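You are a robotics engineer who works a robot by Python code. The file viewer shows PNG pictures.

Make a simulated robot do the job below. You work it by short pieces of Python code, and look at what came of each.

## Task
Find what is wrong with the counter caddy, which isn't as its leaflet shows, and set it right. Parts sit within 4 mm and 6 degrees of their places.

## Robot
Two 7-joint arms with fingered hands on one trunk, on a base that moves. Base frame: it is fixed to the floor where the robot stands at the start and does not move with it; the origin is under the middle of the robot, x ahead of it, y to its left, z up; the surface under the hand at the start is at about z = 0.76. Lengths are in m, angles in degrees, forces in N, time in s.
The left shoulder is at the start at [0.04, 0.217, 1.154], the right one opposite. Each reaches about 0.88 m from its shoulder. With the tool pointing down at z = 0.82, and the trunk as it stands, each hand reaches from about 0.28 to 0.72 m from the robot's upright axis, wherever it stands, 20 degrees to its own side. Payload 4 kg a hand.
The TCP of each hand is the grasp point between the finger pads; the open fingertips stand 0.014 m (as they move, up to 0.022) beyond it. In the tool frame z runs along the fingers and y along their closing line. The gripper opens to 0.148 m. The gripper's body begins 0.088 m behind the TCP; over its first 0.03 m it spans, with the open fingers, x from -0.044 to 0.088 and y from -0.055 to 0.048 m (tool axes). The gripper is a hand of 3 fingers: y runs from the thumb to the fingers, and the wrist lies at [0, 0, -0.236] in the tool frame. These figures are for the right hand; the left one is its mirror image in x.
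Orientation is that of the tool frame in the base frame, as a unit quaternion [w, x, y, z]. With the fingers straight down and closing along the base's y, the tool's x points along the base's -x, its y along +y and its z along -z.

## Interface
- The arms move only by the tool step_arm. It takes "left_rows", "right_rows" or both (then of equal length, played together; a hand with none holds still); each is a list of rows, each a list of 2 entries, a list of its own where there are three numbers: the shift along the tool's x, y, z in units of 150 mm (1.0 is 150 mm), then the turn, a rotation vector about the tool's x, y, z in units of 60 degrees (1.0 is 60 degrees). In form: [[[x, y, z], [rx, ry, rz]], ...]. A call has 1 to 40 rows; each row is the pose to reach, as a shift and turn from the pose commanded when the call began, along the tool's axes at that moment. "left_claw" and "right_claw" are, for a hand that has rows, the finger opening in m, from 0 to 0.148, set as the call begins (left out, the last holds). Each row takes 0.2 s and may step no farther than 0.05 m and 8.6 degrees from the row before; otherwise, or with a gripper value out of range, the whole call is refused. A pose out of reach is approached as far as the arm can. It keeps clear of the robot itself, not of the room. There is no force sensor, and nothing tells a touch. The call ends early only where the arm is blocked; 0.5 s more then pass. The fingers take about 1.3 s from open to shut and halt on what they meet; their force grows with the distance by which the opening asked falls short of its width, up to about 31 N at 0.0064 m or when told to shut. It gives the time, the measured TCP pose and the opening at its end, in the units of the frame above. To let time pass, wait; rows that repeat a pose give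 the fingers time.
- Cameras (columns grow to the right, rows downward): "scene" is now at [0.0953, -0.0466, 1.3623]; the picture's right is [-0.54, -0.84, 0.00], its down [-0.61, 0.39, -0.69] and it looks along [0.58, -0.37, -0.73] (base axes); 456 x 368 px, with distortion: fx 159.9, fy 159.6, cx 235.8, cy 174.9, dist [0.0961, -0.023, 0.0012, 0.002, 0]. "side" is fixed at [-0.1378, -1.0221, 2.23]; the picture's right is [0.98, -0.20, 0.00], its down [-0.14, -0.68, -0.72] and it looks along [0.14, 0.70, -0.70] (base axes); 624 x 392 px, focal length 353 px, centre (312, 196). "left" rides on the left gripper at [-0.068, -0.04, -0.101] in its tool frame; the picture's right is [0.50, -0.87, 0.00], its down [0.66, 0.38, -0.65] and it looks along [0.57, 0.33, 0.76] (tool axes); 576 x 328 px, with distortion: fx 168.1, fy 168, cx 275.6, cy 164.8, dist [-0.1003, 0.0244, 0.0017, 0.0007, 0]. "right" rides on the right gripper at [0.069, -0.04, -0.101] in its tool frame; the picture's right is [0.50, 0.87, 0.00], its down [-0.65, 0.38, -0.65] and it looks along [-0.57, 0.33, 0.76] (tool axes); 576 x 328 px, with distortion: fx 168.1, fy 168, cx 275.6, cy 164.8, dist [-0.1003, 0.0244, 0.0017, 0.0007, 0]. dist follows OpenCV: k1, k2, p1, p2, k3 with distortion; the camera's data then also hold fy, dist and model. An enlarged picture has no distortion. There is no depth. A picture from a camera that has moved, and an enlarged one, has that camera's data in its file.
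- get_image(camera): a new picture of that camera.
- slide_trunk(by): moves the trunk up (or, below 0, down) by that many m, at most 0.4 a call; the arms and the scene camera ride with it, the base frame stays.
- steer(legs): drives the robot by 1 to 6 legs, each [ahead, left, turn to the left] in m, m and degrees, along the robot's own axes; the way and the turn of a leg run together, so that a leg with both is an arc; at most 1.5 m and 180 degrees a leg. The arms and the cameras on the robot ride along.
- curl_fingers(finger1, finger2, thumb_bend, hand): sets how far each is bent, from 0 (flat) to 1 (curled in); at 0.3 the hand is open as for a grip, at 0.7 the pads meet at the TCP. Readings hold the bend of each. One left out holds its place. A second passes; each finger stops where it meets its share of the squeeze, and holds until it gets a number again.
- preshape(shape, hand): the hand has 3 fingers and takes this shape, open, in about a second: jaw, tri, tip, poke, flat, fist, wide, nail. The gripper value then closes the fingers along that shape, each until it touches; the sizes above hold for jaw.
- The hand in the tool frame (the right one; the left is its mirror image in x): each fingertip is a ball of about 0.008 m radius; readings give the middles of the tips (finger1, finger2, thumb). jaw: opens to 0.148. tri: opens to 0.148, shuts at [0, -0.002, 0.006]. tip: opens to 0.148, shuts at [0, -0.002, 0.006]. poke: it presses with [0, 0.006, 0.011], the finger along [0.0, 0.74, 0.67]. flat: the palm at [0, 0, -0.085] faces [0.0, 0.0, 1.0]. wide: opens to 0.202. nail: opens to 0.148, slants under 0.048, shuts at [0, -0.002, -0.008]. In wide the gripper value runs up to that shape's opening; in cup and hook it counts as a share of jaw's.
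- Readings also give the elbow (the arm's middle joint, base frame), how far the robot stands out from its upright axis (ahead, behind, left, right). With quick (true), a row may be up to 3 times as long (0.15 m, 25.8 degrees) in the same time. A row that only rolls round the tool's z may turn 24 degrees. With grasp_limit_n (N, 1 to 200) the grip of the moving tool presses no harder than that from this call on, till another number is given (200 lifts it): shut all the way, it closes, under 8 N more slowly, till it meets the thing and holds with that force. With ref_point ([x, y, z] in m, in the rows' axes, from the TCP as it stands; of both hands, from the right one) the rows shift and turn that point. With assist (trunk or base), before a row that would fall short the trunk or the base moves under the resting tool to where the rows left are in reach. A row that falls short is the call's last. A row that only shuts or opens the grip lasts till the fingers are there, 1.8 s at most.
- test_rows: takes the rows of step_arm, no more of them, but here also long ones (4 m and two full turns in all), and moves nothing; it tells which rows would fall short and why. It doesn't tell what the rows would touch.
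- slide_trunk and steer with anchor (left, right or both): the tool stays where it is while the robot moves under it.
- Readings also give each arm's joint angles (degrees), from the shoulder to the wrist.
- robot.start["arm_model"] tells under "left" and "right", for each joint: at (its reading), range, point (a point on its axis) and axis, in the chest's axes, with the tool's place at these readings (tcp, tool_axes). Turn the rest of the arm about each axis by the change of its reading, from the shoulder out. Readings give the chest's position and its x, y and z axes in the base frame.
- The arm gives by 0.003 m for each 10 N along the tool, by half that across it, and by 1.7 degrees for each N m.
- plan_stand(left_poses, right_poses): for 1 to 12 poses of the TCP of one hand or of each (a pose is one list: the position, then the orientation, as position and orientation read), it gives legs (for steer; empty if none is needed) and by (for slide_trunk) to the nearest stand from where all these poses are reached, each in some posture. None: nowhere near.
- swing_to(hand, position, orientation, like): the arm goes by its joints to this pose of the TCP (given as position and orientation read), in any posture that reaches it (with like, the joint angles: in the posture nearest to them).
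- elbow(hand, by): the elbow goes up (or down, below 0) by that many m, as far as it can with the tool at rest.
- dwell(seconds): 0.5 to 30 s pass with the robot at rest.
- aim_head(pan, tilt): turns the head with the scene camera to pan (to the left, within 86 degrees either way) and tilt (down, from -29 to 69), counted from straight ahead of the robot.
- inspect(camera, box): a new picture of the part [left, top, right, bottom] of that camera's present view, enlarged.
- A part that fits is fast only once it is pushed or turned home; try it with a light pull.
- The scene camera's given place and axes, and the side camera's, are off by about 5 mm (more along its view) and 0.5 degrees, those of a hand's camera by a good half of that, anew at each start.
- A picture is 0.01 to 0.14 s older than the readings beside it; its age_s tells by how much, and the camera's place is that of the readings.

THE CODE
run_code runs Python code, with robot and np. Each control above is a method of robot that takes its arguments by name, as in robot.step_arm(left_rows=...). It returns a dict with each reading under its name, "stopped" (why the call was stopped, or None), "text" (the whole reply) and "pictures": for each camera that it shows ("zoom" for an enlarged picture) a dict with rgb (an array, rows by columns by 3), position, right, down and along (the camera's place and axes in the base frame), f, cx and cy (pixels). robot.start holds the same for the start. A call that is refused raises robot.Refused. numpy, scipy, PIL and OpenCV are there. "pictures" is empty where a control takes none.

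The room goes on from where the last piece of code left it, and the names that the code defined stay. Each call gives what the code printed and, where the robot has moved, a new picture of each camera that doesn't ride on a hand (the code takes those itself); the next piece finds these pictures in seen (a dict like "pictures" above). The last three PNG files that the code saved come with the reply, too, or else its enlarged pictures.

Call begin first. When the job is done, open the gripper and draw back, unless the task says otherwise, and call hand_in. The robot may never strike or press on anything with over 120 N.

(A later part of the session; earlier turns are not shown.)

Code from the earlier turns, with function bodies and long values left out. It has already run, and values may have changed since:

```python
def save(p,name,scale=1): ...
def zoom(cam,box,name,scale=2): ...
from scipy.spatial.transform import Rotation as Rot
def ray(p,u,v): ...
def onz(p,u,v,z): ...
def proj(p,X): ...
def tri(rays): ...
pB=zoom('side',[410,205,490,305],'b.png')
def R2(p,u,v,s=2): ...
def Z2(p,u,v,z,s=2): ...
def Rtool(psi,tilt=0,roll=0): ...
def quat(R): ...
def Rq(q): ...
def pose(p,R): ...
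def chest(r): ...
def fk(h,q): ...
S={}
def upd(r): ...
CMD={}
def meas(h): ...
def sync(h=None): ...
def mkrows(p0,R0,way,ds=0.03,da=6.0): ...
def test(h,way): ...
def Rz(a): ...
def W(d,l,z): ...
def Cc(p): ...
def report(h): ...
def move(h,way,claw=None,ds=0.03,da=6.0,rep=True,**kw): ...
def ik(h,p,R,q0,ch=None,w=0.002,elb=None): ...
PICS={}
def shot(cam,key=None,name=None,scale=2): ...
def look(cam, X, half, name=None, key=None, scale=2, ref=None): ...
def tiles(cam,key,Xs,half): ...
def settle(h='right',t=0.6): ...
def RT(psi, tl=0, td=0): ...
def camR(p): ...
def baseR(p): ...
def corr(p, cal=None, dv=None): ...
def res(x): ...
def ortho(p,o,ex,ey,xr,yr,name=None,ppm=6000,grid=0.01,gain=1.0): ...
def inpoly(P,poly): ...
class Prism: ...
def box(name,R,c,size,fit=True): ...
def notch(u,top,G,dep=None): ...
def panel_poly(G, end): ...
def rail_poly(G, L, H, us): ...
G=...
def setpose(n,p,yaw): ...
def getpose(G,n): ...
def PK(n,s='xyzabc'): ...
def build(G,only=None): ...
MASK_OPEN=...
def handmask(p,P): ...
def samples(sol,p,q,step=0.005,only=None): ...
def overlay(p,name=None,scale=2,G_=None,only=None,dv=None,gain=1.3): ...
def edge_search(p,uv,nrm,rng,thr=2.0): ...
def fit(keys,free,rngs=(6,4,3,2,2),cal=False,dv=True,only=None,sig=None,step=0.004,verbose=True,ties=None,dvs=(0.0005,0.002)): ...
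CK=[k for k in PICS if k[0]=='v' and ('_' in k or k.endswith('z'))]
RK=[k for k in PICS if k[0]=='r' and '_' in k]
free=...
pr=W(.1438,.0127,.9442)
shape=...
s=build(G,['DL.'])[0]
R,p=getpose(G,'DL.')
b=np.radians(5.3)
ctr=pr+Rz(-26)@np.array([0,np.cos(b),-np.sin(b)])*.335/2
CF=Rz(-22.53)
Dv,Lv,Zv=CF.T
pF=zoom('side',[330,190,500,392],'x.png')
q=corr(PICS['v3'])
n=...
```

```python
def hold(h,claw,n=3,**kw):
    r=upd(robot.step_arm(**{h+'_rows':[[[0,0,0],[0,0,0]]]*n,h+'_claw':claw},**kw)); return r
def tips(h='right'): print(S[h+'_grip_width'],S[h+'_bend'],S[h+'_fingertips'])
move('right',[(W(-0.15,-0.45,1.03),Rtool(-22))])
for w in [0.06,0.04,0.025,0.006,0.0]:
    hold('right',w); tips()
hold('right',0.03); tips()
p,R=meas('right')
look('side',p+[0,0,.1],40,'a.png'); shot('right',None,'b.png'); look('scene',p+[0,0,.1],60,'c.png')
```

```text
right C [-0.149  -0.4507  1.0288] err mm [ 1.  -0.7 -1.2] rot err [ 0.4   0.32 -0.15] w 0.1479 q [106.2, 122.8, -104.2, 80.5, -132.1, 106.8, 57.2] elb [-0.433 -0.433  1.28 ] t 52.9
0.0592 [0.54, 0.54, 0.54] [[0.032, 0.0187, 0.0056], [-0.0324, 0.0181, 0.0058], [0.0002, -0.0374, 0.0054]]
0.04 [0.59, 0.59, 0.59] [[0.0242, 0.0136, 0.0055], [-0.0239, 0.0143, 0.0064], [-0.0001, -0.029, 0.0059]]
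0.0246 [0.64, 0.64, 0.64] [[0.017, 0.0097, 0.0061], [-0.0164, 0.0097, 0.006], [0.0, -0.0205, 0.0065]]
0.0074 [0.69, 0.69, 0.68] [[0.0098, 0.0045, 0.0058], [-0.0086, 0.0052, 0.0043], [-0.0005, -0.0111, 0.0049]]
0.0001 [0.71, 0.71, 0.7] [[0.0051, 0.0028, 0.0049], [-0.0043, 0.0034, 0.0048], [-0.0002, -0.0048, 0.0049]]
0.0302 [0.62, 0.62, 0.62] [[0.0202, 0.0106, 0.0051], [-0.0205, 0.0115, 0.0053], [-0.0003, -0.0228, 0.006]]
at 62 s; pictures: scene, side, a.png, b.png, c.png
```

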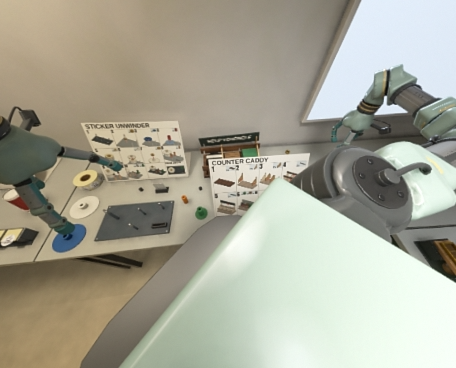

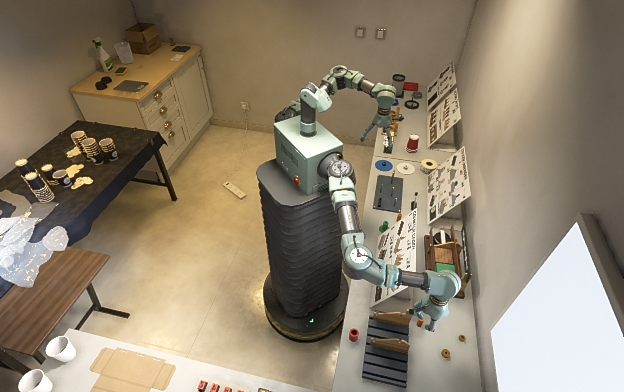

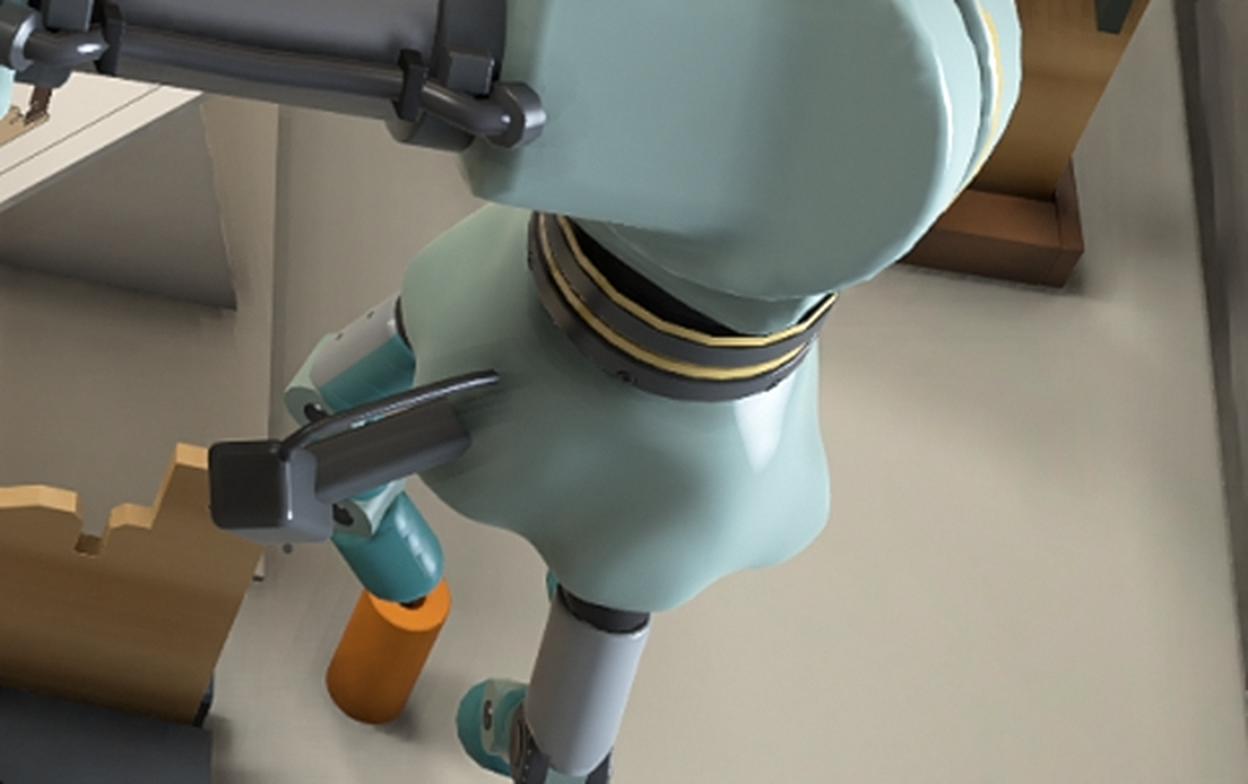

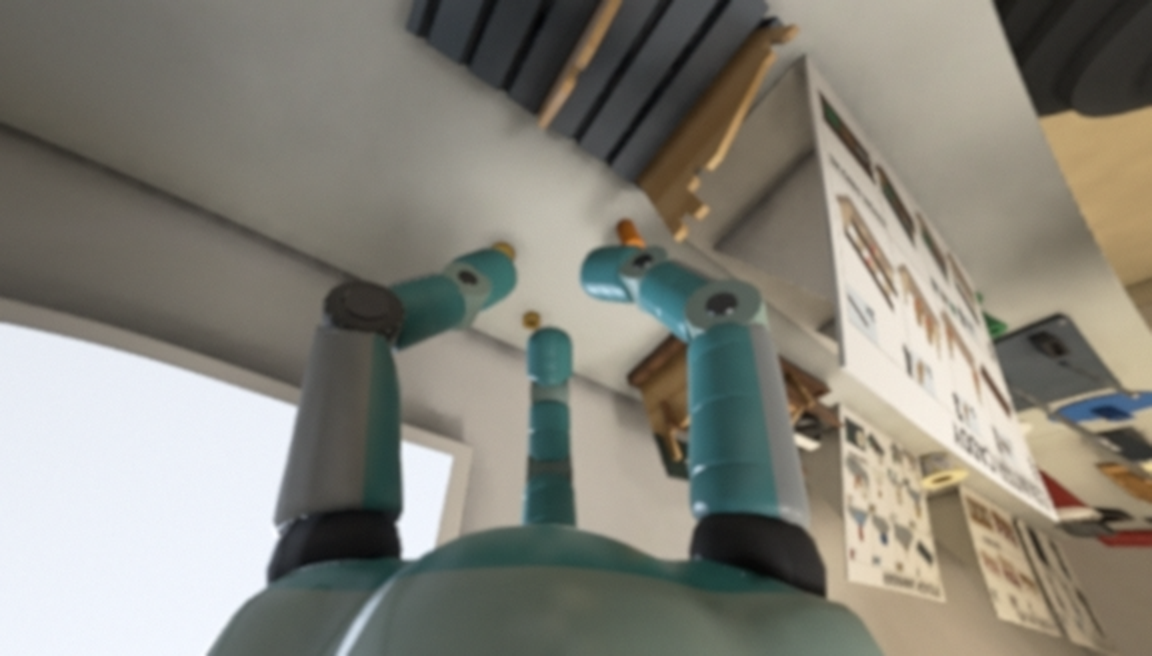

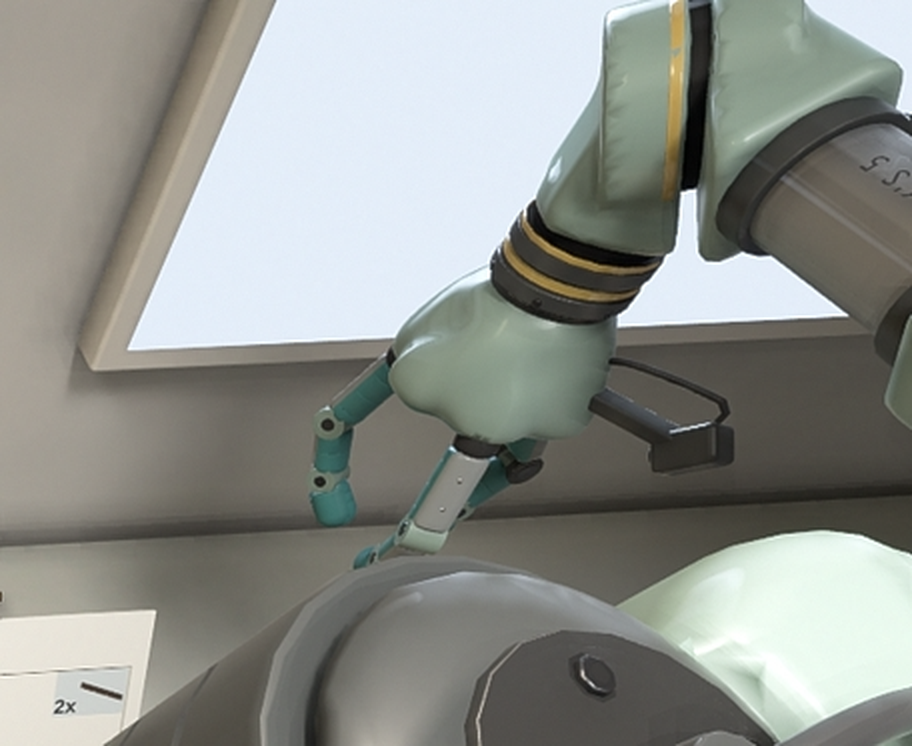

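```python
def zoomc(cam,box,name=None,key=None,scale=2):
    r=robot.inspect(camera=cam,box=box); z=r['pictures']['zoom']; z['cam']=cam; z['tcp']=meas(cam) if cam in('left','right') else None
    if name: save(z,name,scale)
    if key: PICS[key]=z
    return z
e1=np.array([np.cos(np.pi/6),.5,0]); n1=np.array([.5,-np.cos(np.pi/6),0])
for w,nm in [(0.02,'a.png'),(0.006,'b.png')]:
    hold('right',w); tips()
    z=zoomc('right',[220,90,440,290]); p,R=meas('right')
    ortho(z,p+R@n1*0.004,R@e1,-R[:,2],(-.01,.09),(-.025,.10),nm,ppm=7000,gain=1.2)
hold('right',0.02)
```

```text
0.02 [0.65, 0.65, 0.65] [[0.0148, 0.009, 0.006], [-0.0154, 0.0087, 0.006], [0.0003, -0.018, 0.0064]]
0.0056 [0.69, 0.69, 0.68] [[0.0089, 0.0046, 0.0061], [-0.0083, 0.0053, 0.006], [-0.0005, -0.0099, 0.006]]
at 66 s; pictures: scene, side, a.png, b.png
```

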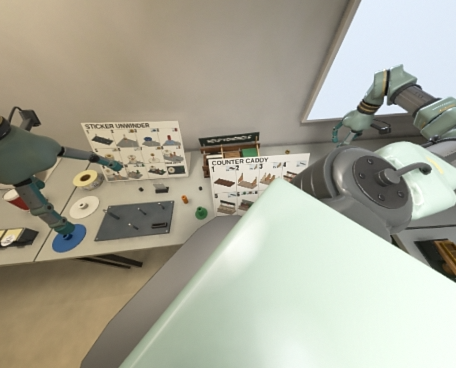

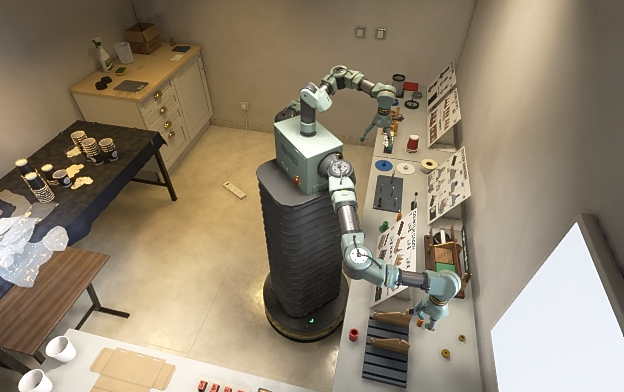

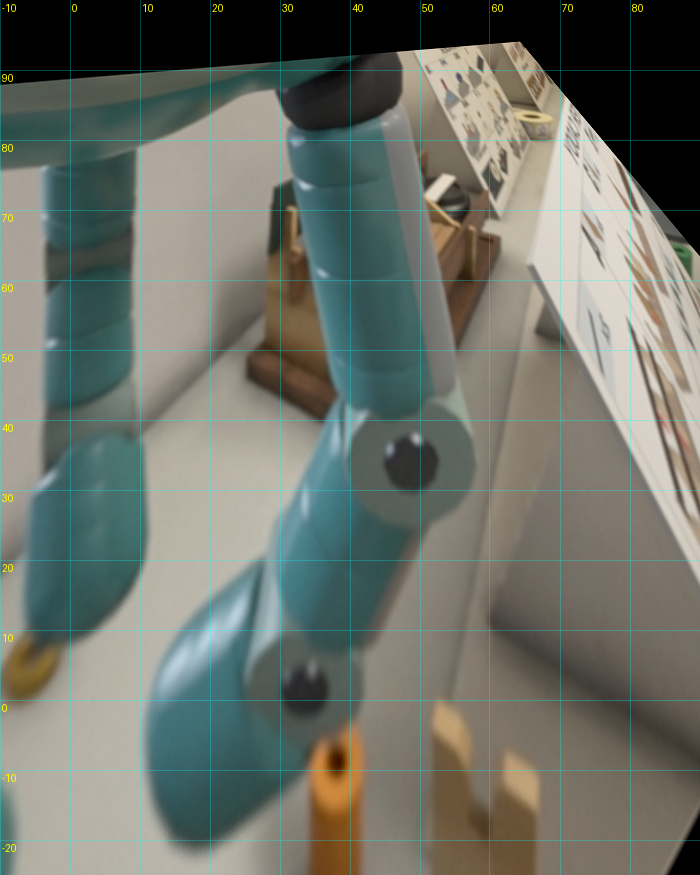

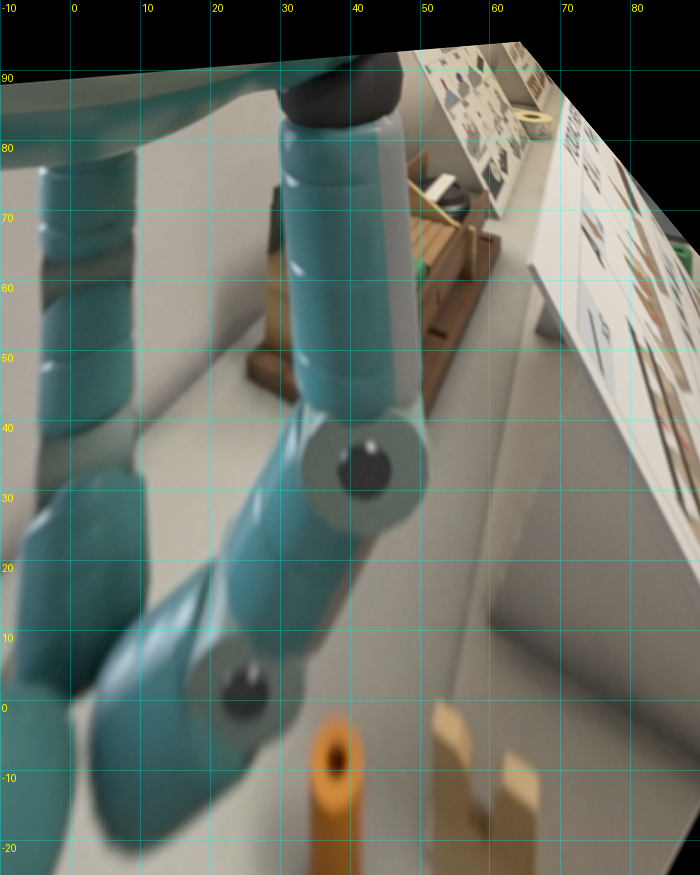

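```python
import pickle
def segdist(o,P,a,b):
    # distance between rays o->P (segments) and segment a-b, by sampling the capsule
    d=P-o; L2=(d*d).sum(1); best=np.full(len(P),9.)
    for t in np.linspace(0,1,8):
        c=a+(b-a)*t; s=np.clip((d@(c-o))/L2,0,1); best=np.minimum(best,np.linalg.norm(o+d*s[:,None]-c,axis=1))
    return best
def fingers_caps(tp):
    out=[]
    for t,e in zip(tp,[None]*3):
        t=np.array(t); r=np.hypot(t[0],t[1]); e=np.array([t[0],t[1],0])/max(r,1e-6)
        dip=e*(r+.0163)+[0,0,t[2]-.0145]; pip=e*(r*.82+.0338)+[0,0,-.0385]; base=e*.038+[0,0,-.09]
        out+=[(t,dip),(dip,pip),(pip,base)]
    return out
def handmask(p,P):
    if p['cam'] not in('right','left'): return np.zeros(len(P),bool)
    q=dict(p); q.update(f=168.1,fy=168.,cx=275.6,cy=164.8,dist=[-0.1003,0.0244,0.0017,0.0007,0]); uv=proj(q,P)
    tp=p.get('tips')
    if tp is None or np.hypot(*tp[2][:2])>.06: return np.any([inpoly(uv,m) for m in MASK_OPEN],0)
    m=inpoly(uv,MASK_OPEN[3]); pt,Rt=p['tcp']; Pl=(P-pt)@Rt; ol=Rt.T@(np.array(p['position'])-pt)
    for a,b in fingers_caps(tp): m|=segdist(ol,Pl,a,b)<.0115
    return m
def tag(z,cam):
    z['cam']=cam; z['tcp']=meas(cam) if cam in('left','right') else None
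    if cam in('left','right'): z['tips']=S[cam+'_fingertips']
    return z
def shot(cam,key=None,name=None,scale=2):
    p=tag(robot.get_image(camera=cam)['pictures'][cam],cam)
    if name: save(p,name,scale)
    if key: PICS[key]=p
    return p
def zoomc(cam,box,name=None,key=None,scale=2):
    z=tag(robot.inspect(camera=cam,box=[float(b) for b in box])['pictures']['zoom'],cam)
    if name: save(z,name,scale)
    if key: PICS[key]=z
    return z
def look(cam,X,half,name=None,key=None,scale=2,ref=None):
    p=ref or shot(cam); u,v=proj(corr(p),X)[0]; H,Wd=p['rgb'].shape[:2]; hh=half*H/Wd
    u=min(max(u,half),Wd-half); v=min(max(v,hh),H-hh)
    return zoomc(cam,[u-half,v-hh,u+half,v+hh],name,key,scale)
def tiles(cam,key,Xs,half):
    p=shot(cam,key); return [look(cam,X,half,None,f'{key}_{i}',ref=p) for i,X in enumerate(Xs)]
def cover(key,cam='right',boxes=None):
    # enlarged tiles over the useful part of the hand camera's view
    boxes=boxes or [[u,v,u+216,v+123] for v in(0,115) for u in(0,180,360)]
    shot(cam,key)
    for i,b in enumerate(boxes): zoomc(cam,b,None,f'{key}_{i}')
    return [f'{key}_{i}' for i in range(len(boxes))]
def grasp_pose(n,u,z,side=1,y0=-0.0037):
    # tips' middles at part-local (u,0,z); side +1: tool y = part y
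    R,p=getpose(G,n); Rt=R@(np.diag([-1.,1,-1]) if side>0 else np.diag([1.,-1,-1]))
    return p+R@[u,0,z]-Rt@[0,y0,0.006],Rt
def putpose(n,R,p):
    c,b,a=Rot.from_matrix(R).as_euler('ZYX')
    for k,v in zip('xyzabc',list(p)+[a,b,c]): G[n+k]=float(v)
def show(n):
    R,p=getpose(G,n); c,b,a=np.degrees(Rot.from_matrix(CF.T@R).as_euler('ZYX')); print(n,(Cc(p)*1000).round(1),'roll,pitch,yaw',np.round([a,b,c],2))
def up(P,dz): return (P[0]+[0,0,dz],P[1])
ERR={'right':np.zeros(3),'left':np.zeros(3)}
def resync(h='right'):
    settle(h,0.5); sync(h)
G['h1']=.075
resync()
gp=grasp_pose('DR.',.044,.014)
print(Cc(gp[0]))
move('right',[up(gp,.12),up(gp,.045)],claw=0.04); settle(); report('right')
ks=cover('d1'); fit(ks,PK('DR.')+PK('EL.')+PK('K.','xyzc'),rngs=(5,3,2),dv=False); show('DR.')
overlay(PICS['d1'],'a.png'); overlay(PICS['d1_1'],'b.png')
```

```text
[-0.2078 -0.4687  0.86  ]
right C [-0.2088 -0.4686  0.9063] err mm [-0.9  0.1  1.3] rot err [-0.31 -0.25  0.15] w 0.0398 q [120.2, 133.7, -120.7, 79.7, -137.3, 94.0, 60.0] elb [-0.48  -0.42   1.205] t 68.3
right C [-0.2083 -0.4685  0.9059] err mm [-0.4  0.2  0.9] rot err [-0.29 -0.36  0.15] w 0.0398 q [120.3, 133.7, -120.8, 79.7, -137.3, 93.9, 60.0] elb [-0.48  -0.42   1.205] t 68.9
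n 1675 median px 0.41
{'DR.x': np.float64(290.19), 'DR.y': np.float64(-501.13), 'DR.z': np.float64(839.26), 'DR.a': np.float64(-0.08), 'DR.b': np.float64(0.29), 'DR.c': np.float64(-24.92), 'EL.x': np.float64(337.89), 'EL.y': np.float64(-398.4), 'EL.z': np.float64(839.26), 'EL.a': np.float64(0.1), 'EL.b': np.float64(-0.07), 'EL.c': np.float64(-24.93), 'K.x': np.float64(285.6), 'K.y': np.float64(-499.18), 'K.z': np.float64(785.26), 'K.c': np.float64(-25.04)}
DR. [-251.5 -470.5  839.3] roll,pitch,yaw [-0.08  0.29 -2.39]
at 69 s; pictures: scene, side, a.png, b.png
```

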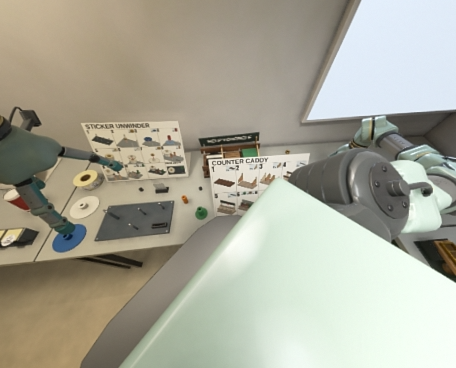

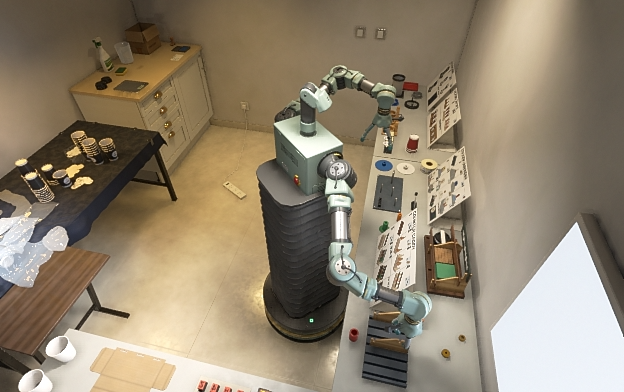

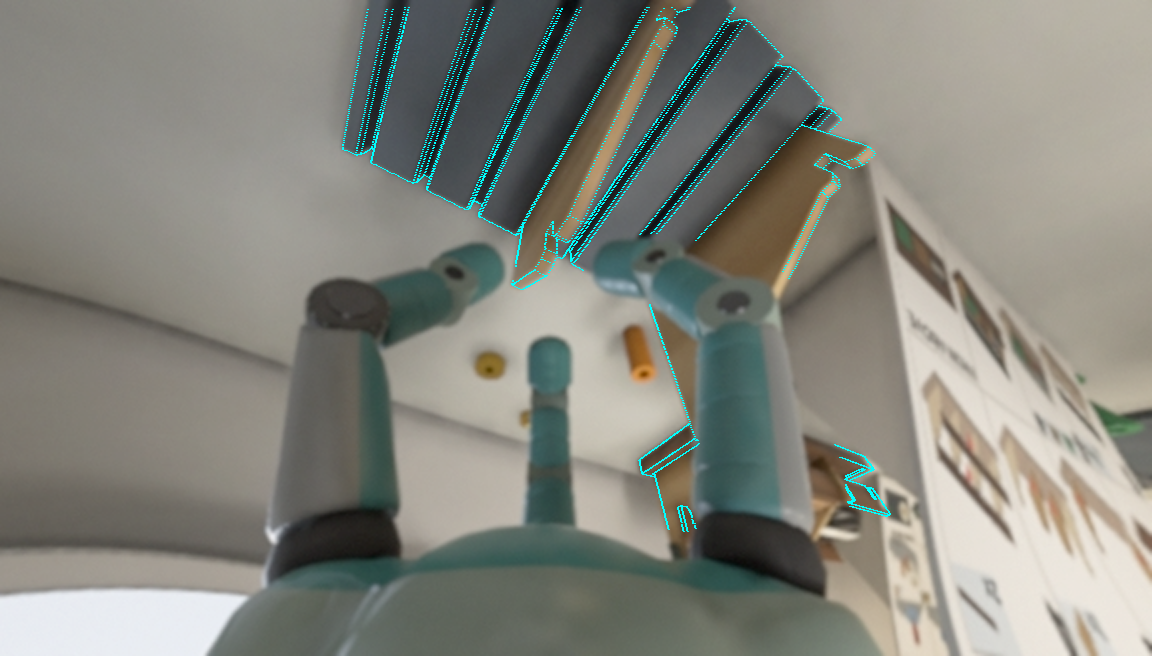

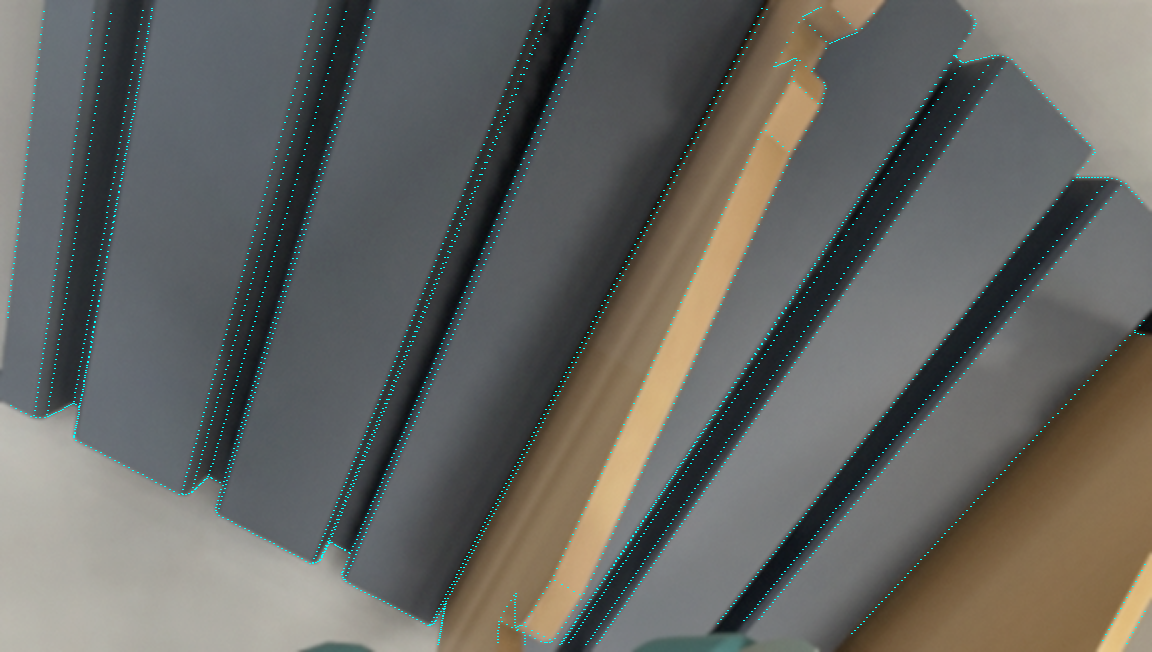

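```python
gp=grasp_pose('DR.',.044,.014)
move('right',gp,ds=0.01); settle(); report('right')
shot('right','d2'); overlay(PICS['d2'],'a.png')
hold('right',0.016,n=2); tips()
hold('right',0.0,n=4); tips(); report('right')
ks=cover('d3'); fit(ks,PK('DR.')+PK('K.','xyzc'),rngs=(6,4,3,2),dv=False,only=['DR.','K.']); show('DR.')
overlay(PICS['d3'],'b.png'); overlay(PICS['d3_4'],'c.png')
```

```text
right C [-0.2068 -0.4673  0.8584] err mm [ 0.5  1.3 -0.6] rot err [-0.41 -0.26  0.33] w 0.0398 q [126.6, 133.8, -127.9, 73.3, -137.8, 88.4, 59.7] elb [-0.473 -0.41   1.179] t 70.3
right C [-0.2068 -0.4672  0.8588] err mm [ 0.4  1.4 -0.2] rot err [-0.27 -0.36  0.33] w 0.0398 q [126.6, 133.7, -127.9, 73.2, -137.7, 88.5, 59.6] elb [-0.471 -0.403  1.183] t 70.9
0.0162 [0.71, 0.71, 0.66] [[0.0058, 0.0047, 0.0021], [-0.0063, 0.005, 0.0025], [-0.0003, -0.0127, 0.0042]]
0.0155 [0.72, 0.72, 0.66] [[0.0055, 0.0045, 0.0017], [-0.0047, 0.0046, 0.0009], [0.0009, -0.0107, 0.0032]]
right C [-0.2067 -0.4671  0.8587] err mm [ 0.5  1.4 -0.3] rot err [-0.27 -0.36  0.33] w 0.0155 q [126.6, 133.8, -127.9, 73.2, -137.7, 88.5, 59.6] elb [-0.471 -0.403  1.183] t 73.8
n 1111 median px 0.44
{'DR.x': np.float64(289.14), 'DR.y': np.float64(-500.46), 'DR.z': np.float64(839.77), 'DR.a': np.float64(-0.86), 'DR.b': np.float64(-0.16), 'DR.c': np.float64(-25.39), 'K.x': np.float64(284.08), 'K.y': np.float64(-499.07), 'K.z': np.float64(784.74), 'K.c': np.float64(-25.05)}
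DR. [-252.7 -470.3  839.8] roll,pitch,yaw [-0.86 -0.16 -2.86]
at 74 s; pictures: scene, side, a.png, b.png, c.png
```

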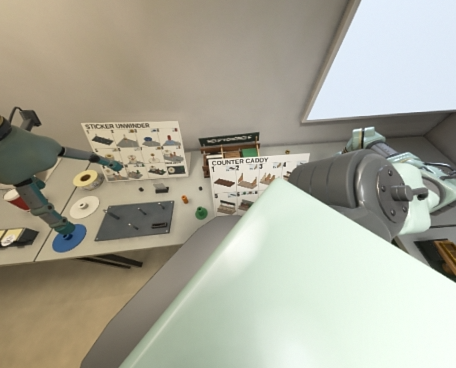

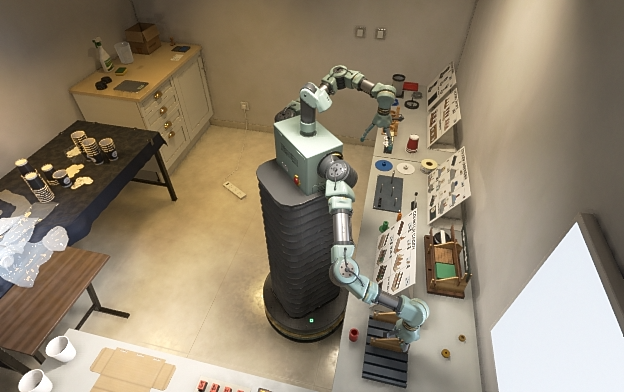

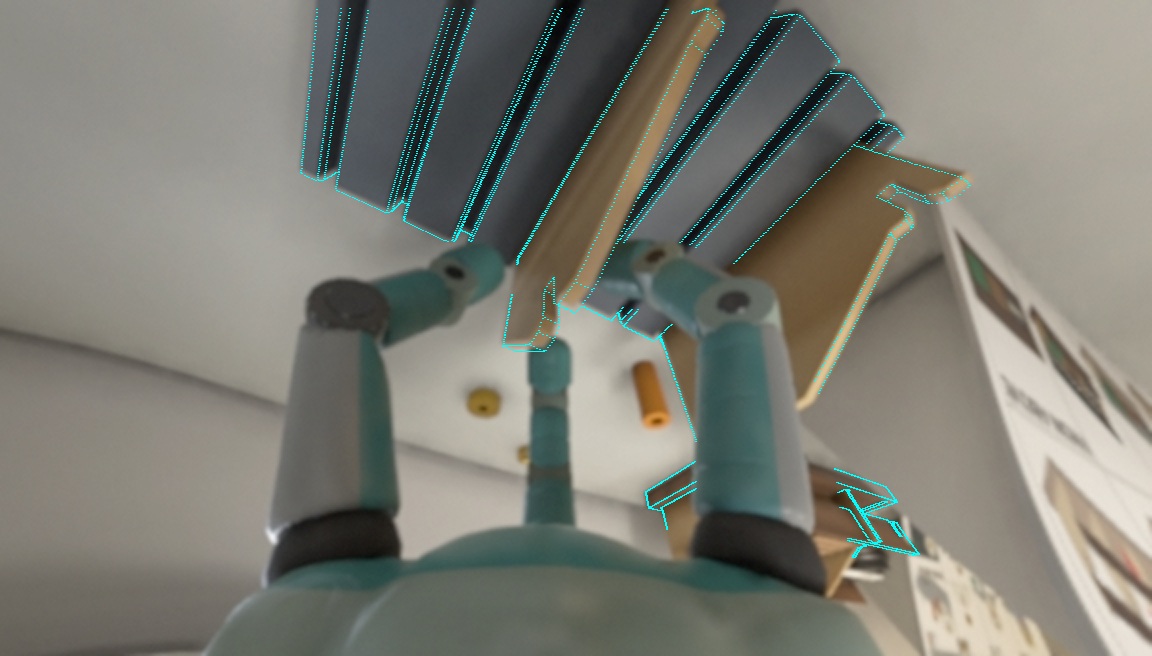

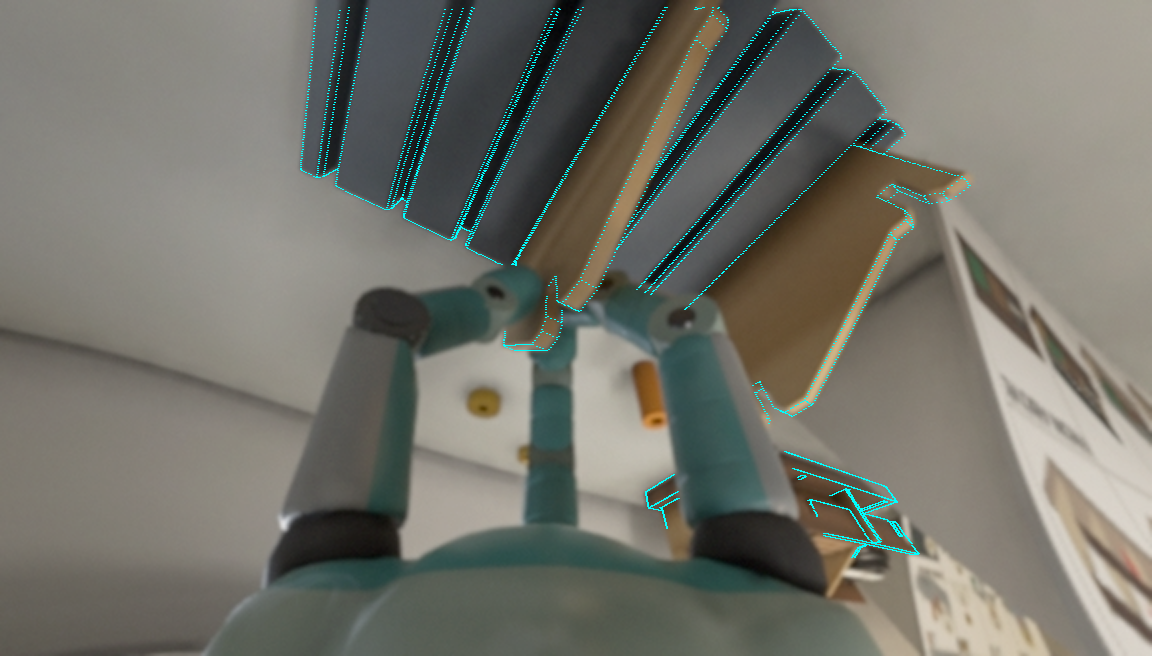

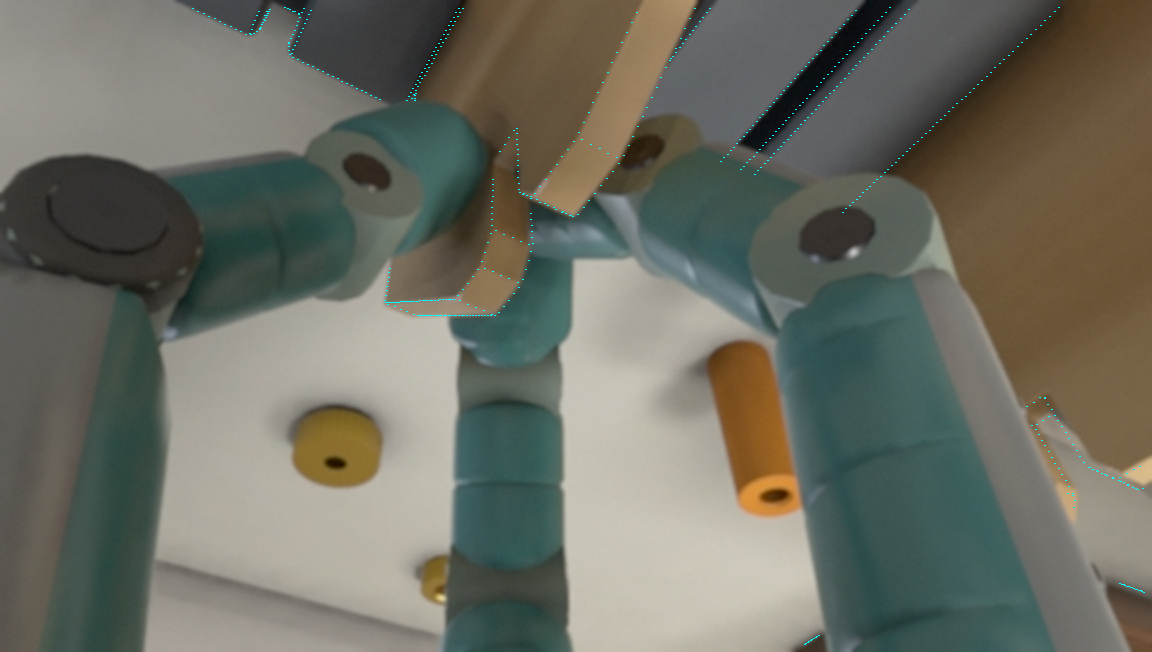

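```python
def curl(f=None,t=None,h='right',f2=None):
    a={}
    if f is not None: a['finger1']=f; a['finger2']=f if f2 is None else f2
    if t is not None: a['thumb_bend']=t
    r=upd(robot.curl_fingers(hand=h,**a)); tips(h); return r
hold('right',0.04,n=2)
ks=cover('d4'); fit(ks,PK('DR.')+PK('K.','xyzc'),rngs=(6,4,3,2),dv=False,only=['DR.','K.']); show('DR.')
def intool(n,h='right'):
    R,p=getpose(G,n); pt,Rt=meas(h); return Rt.T@R,Rt.T@(p-pt)
def goto(P,h='right',tol=0.0004,tola=0.25,n=2,**kw):
    # move, then correct the rest by the readings (free air only)
    move(h,P,rep=False,**kw); settle(h,0.5)
    if isinstance(P,list): P=P[-1]
    for i in range(n):
        p,R=meas(h)
        if np.linalg.norm(p-P[0])<tol and np.degrees(Rot.from_matrix(R.T@P[1]).magnitude())<tola: break
        sync(h); move(h,P,rep=False); settle(h,0.5)
    p,R=meas(h); print('at',(Cc(p)*1000).round(1),'err',(CF.T@(p-P[0])*1000).round(1),np.degrees(CF.T@Rot.from_matrix(R@P[1].T).as_rotvec()).round(2),'q',S[h+'_joint angles'],'t',S['clock'])
gp=grasp_pose('DR.',.044,.014,y0=0.0015)
goto(gp,ds=0.01)
curl(0.61,0.62); curl(0.635,0.66); curl(None,0.8); report('right')
ks=cover('d5'); fit(ks,PK('DR.')+PK('K.','xyzc'),rngs=(6,4,3,2),dv=False,only=['DR.','K.']); show('DR.')
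overlay(PICS['d5_4'],'c.png')
```

```text
n 1115 median px 0.42
{'DR.x': np.float64(288.99), 'DR.y': np.float64(-500.44), 'DR.z': np.float64(839.02), 'DR.a': np.float64(-0.06), 'DR.b': np.float64(0.13), 'DR.c': np.float64(-24.9), 'K.x': np.float64(284.04), 'K.y': np.float64(-499.08), 'K.z': np.float64(784.63), 'K.c': np.float64(-25.05)}
DR. [-252.8 -470.3  839. ] roll,pitch,yaw [-0.06  0.13 -2.37]
at [-209.2 -473.2  858.5] err [-0.3  0.3 -0.4] [-0.08 -0.04 -0.17] q [127.4, 134.1, -127.2, 71.7, -138.1, 89.2, 57.8] t 78.7
0.0261 [0.61, 0.61, 0.62] [[0.0203, 0.0118, 0.0069], [-0.0202, 0.0124, 0.0061], [-0.0005, -0.0233, 0.006]]
0.0172 [0.63, 0.63, 0.65] [[0.0188, 0.0098, 0.0065], [-0.019, 0.0109, 0.006], [-0.0001, -0.0161, 0.0061]]
0.0094 [0.61, 0.61, 0.74] [[0.0177, 0.0158, 0.0068], [-0.018, 0.0167, 0.0073], [0.0005, 0.0017, 0.0018]]
right C [-0.2091 -0.4732  0.8584] err mm [-0.2  0.4 -0.5] rot err [ 0.19 -0.22 -0.17] w 0.0094 q [127.5, 134.1, -127.2, 71.6, -137.9, 89.2, 57.6] elb [-0.47  -0.403  1.178] t 81.5
n 1085 median px 0.44
{'DR.x': np.float64(289.48), 'DR.y': np.float64(-500.1), 'DR.z': np.float64(839.65), 'DR.a': np.float64(-1.87), 'DR.b': np.float64(-1.62), 'DR.c': np.float64(-23.72), 'K.x': np.float64(285.26), 'K.y': np.float64(-500.04), 'K.z': np.float64(785.53), 'K.c': np.float64(-24.95)}
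DR. [-252.5 -469.8  839.6] roll,pitch,yaw [-1.87 -1.62 -1.19]
at 82 s; pictures: scene, side, c.png
```

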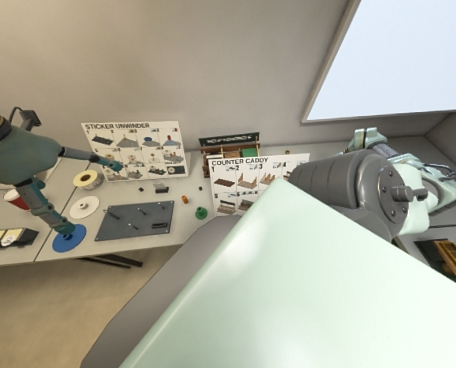

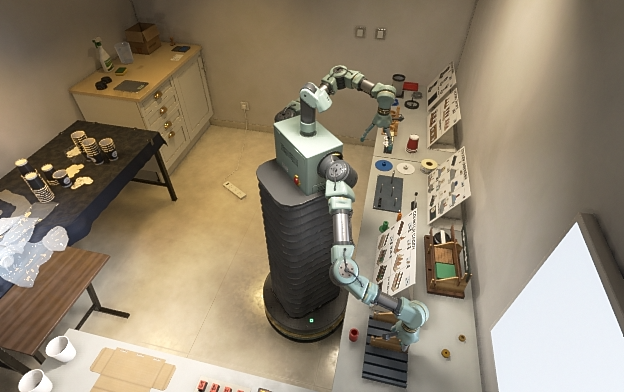

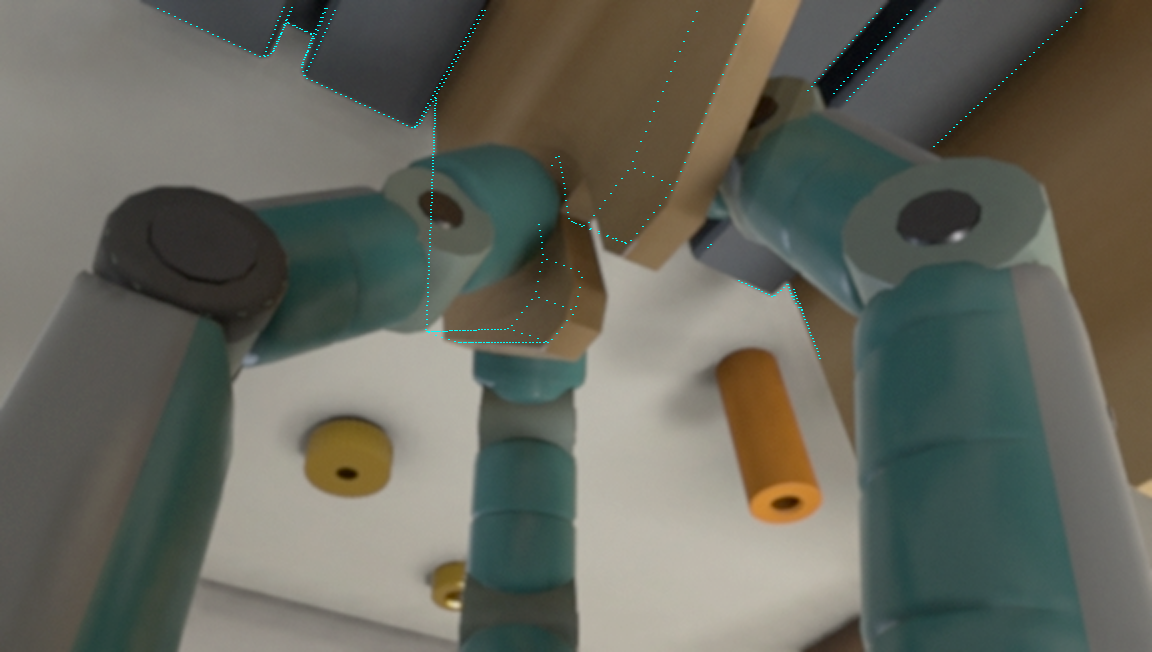

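```python
curl(0.61,0.62)
def refit(key,n,others=(),h='right',rngs=(8,6,4,3,2),free=None,verbose=False):
    ks=cover(key,h); fit(ks,PK(n)+sum([PK(o,'xyzc') for o in others],[]),rngs=rngs,dv=False,only=[n]+list(others),verbose=verbose); show(n)
    for o in others: show(o)
    return ks
putpose('DR.',Rz(-24.9),[.2895,-.5011,.8395])
refit('d6','DR.',['K.'])
curl(0.65,0.66)
for t in [0.69,0.705,0.72]:
    curl(None,t); refit('d7','DR.')
overlay(PICS['d7_4'],'c.png')
```

```text
0.0266 [0.61, 0.61, 0.62] [[0.0213, 0.0131, 0.0061], [-0.0216, 0.0116, 0.0054], [-0.0004, -0.0234, 0.0062]]
DR. [-252.7 -470.5  839.2] roll,pitch,yaw [-0.79  0.16 -2.26]
K. [-257.2 -470.9  785.7] roll,pitch,yaw [ 0.   0.  -2.5]
0.014 [0.65, 0.65, 0.66] [[0.0149, 0.0097, 0.0064], [-0.0151, 0.0078, 0.006], [-0.0005, -0.0157, 0.006]]
0.0089 [0.65, 0.65, 0.68] [[0.0149, 0.0097, 0.0064], [-0.015, 0.0093, 0.0075], [-0.0004, -0.01, 0.0069]]
DR. [-251.4 -472.1  840.3] roll,pitch,yaw [ 0.79 -0.09 -2.72]
0.0081 [0.65, 0.65, 0.7] [[0.0147, 0.0094, 0.0067], [-0.0147, 0.0096, 0.0048], [0.0, -0.0075, 0.0069]]
DR. [-251.6 -471.6  840.2] roll,pitch,yaw [ 0.76 -0.08 -2.02]
0.0084 [0.65, 0.63, 0.7] [[0.0147, 0.0094, 0.0067], [-0.0173, 0.0117, 0.0058], [0.0002, -0.0081, 0.0067]]
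DR. [-251.5 -471.   840.2] roll,pitch,yaw [-0.53 -0.03 -2.23]
at 87 s; pictures: scene, side, c.png
```

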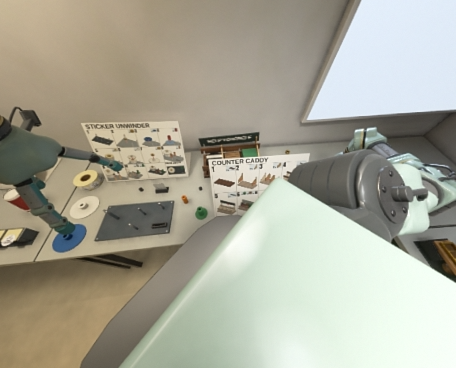

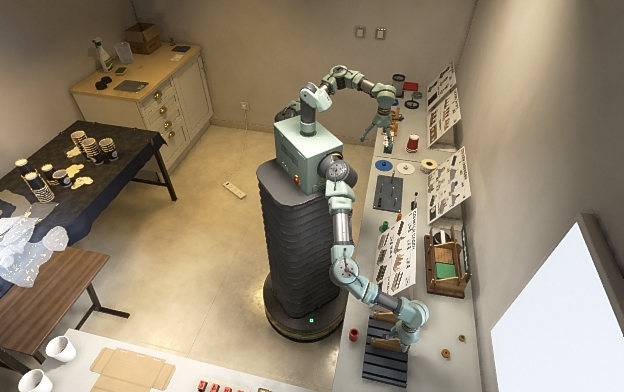

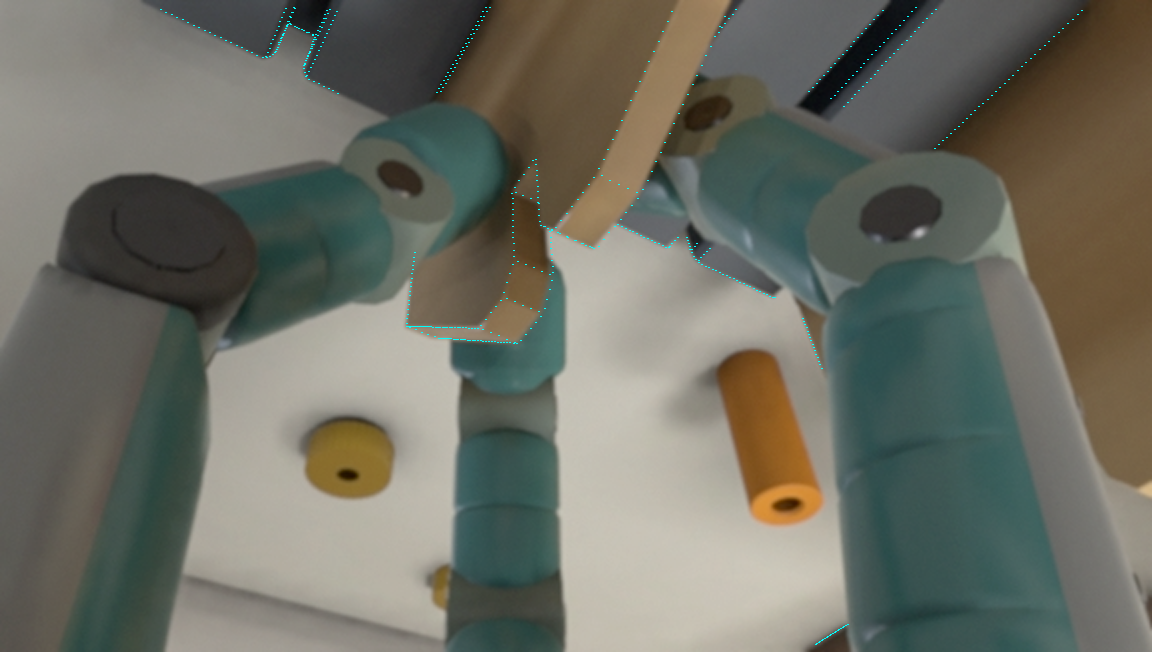

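```python
curl(None,0.735); refit('d7','DR.')
HELD={}
def attach(n,h='right'): HELD[h]=(n,)+intool(n,h)
def follow(h='right'):
    n,Ro,po=HELD[h]; pt,Rt=meas(h); putpose(n,Rt@Ro,pt+Rt@po)
def track(key,others=(),h='right',rngs=(8,6,4,3,2),img=None):
    follow(h); n,Ro,po=HELD[h]; ks=refit(key,n,others,h,rngs); attach(n,h); _,R1,p1=HELD[h]
    print('   in hand change: turn',np.degrees(Rot.from_matrix(R1@Ro.T).as_rotvec()).round(2),'shift',((p1-po)*1000).round(1),'tips',S[h+'_fingertips'])
    if img: overlay(PICS[key],img,2)
    return ks
attach('DR.')
move('right',up(CMD['right'],.008),ds=0.004); settle(); track('d8')
move('right',up(CMD['right'],.022),ds=0.006); settle(); track('d9',img='a.png')
overlay(PICS['d9_1'],'b.png')
R,p=getpose(G,'DR.'); z=look('side',p,35); overlay(z,'c.png')
```

```text
0.0072 [0.64, 0.63, 0.69] [[0.0152, 0.0116, 0.0075], [-0.0133, 0.0129, 0.0085], [0.0002, -0.003, 0.0025]]
DR. [-251.9 -471.9  839.8] roll,pitch,yaw [-1.51 -0.47 -1.5 ]
right C [-0.2095 -0.4722  0.8663] err mm [-0.6  1.4 -0.6] rot err [ 0.19 -0.22 -0.28] w 0.0071 q [126.1, 134.0, -126.1, 72.9, -137.6, 89.9, 58.1] elb [-0.472 -0.412  1.181] t 89.2
DR. [-252.9 -472.1  848.8] roll,pitch,yaw [-1.43 -2.73 -0.72]
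   in hand change: turn [-0.12 -2.15 -0.79] shift [ 0.6  0.6 -0.4] tips [[0.0146, 0.0131, 0.0068], [-0.0133, 0.0129, 0.0085], [0.0005, -0.0016, 0.0009]]
right C [-0.2097 -0.4726  0.8882] err mm [-0.9  1.  -0.7] rot err [-0.05 -0.15 -0.17] w 0.0067 q [122.5, 133.5, -123.3, 76.1, -136.8, 91.9, 59.1] elb [-0.477 -0.415  1.2  ] t 91.1
DR. [-252.3 -471.9  870. ] roll,pitch,yaw [-2.92 -2.22 -0.61]
   in hand change: turn [1.26 0.39 0.07] shift [-0.7  0.6  0.5] tips [[0.0145, 0.0152, 0.0063], [-0.0254, 0.0141, 0.0063], [-0.0004, 0.0001, -0.0026]]
at 92 s; pictures: scene, side, a.png, b.png, c.png
```

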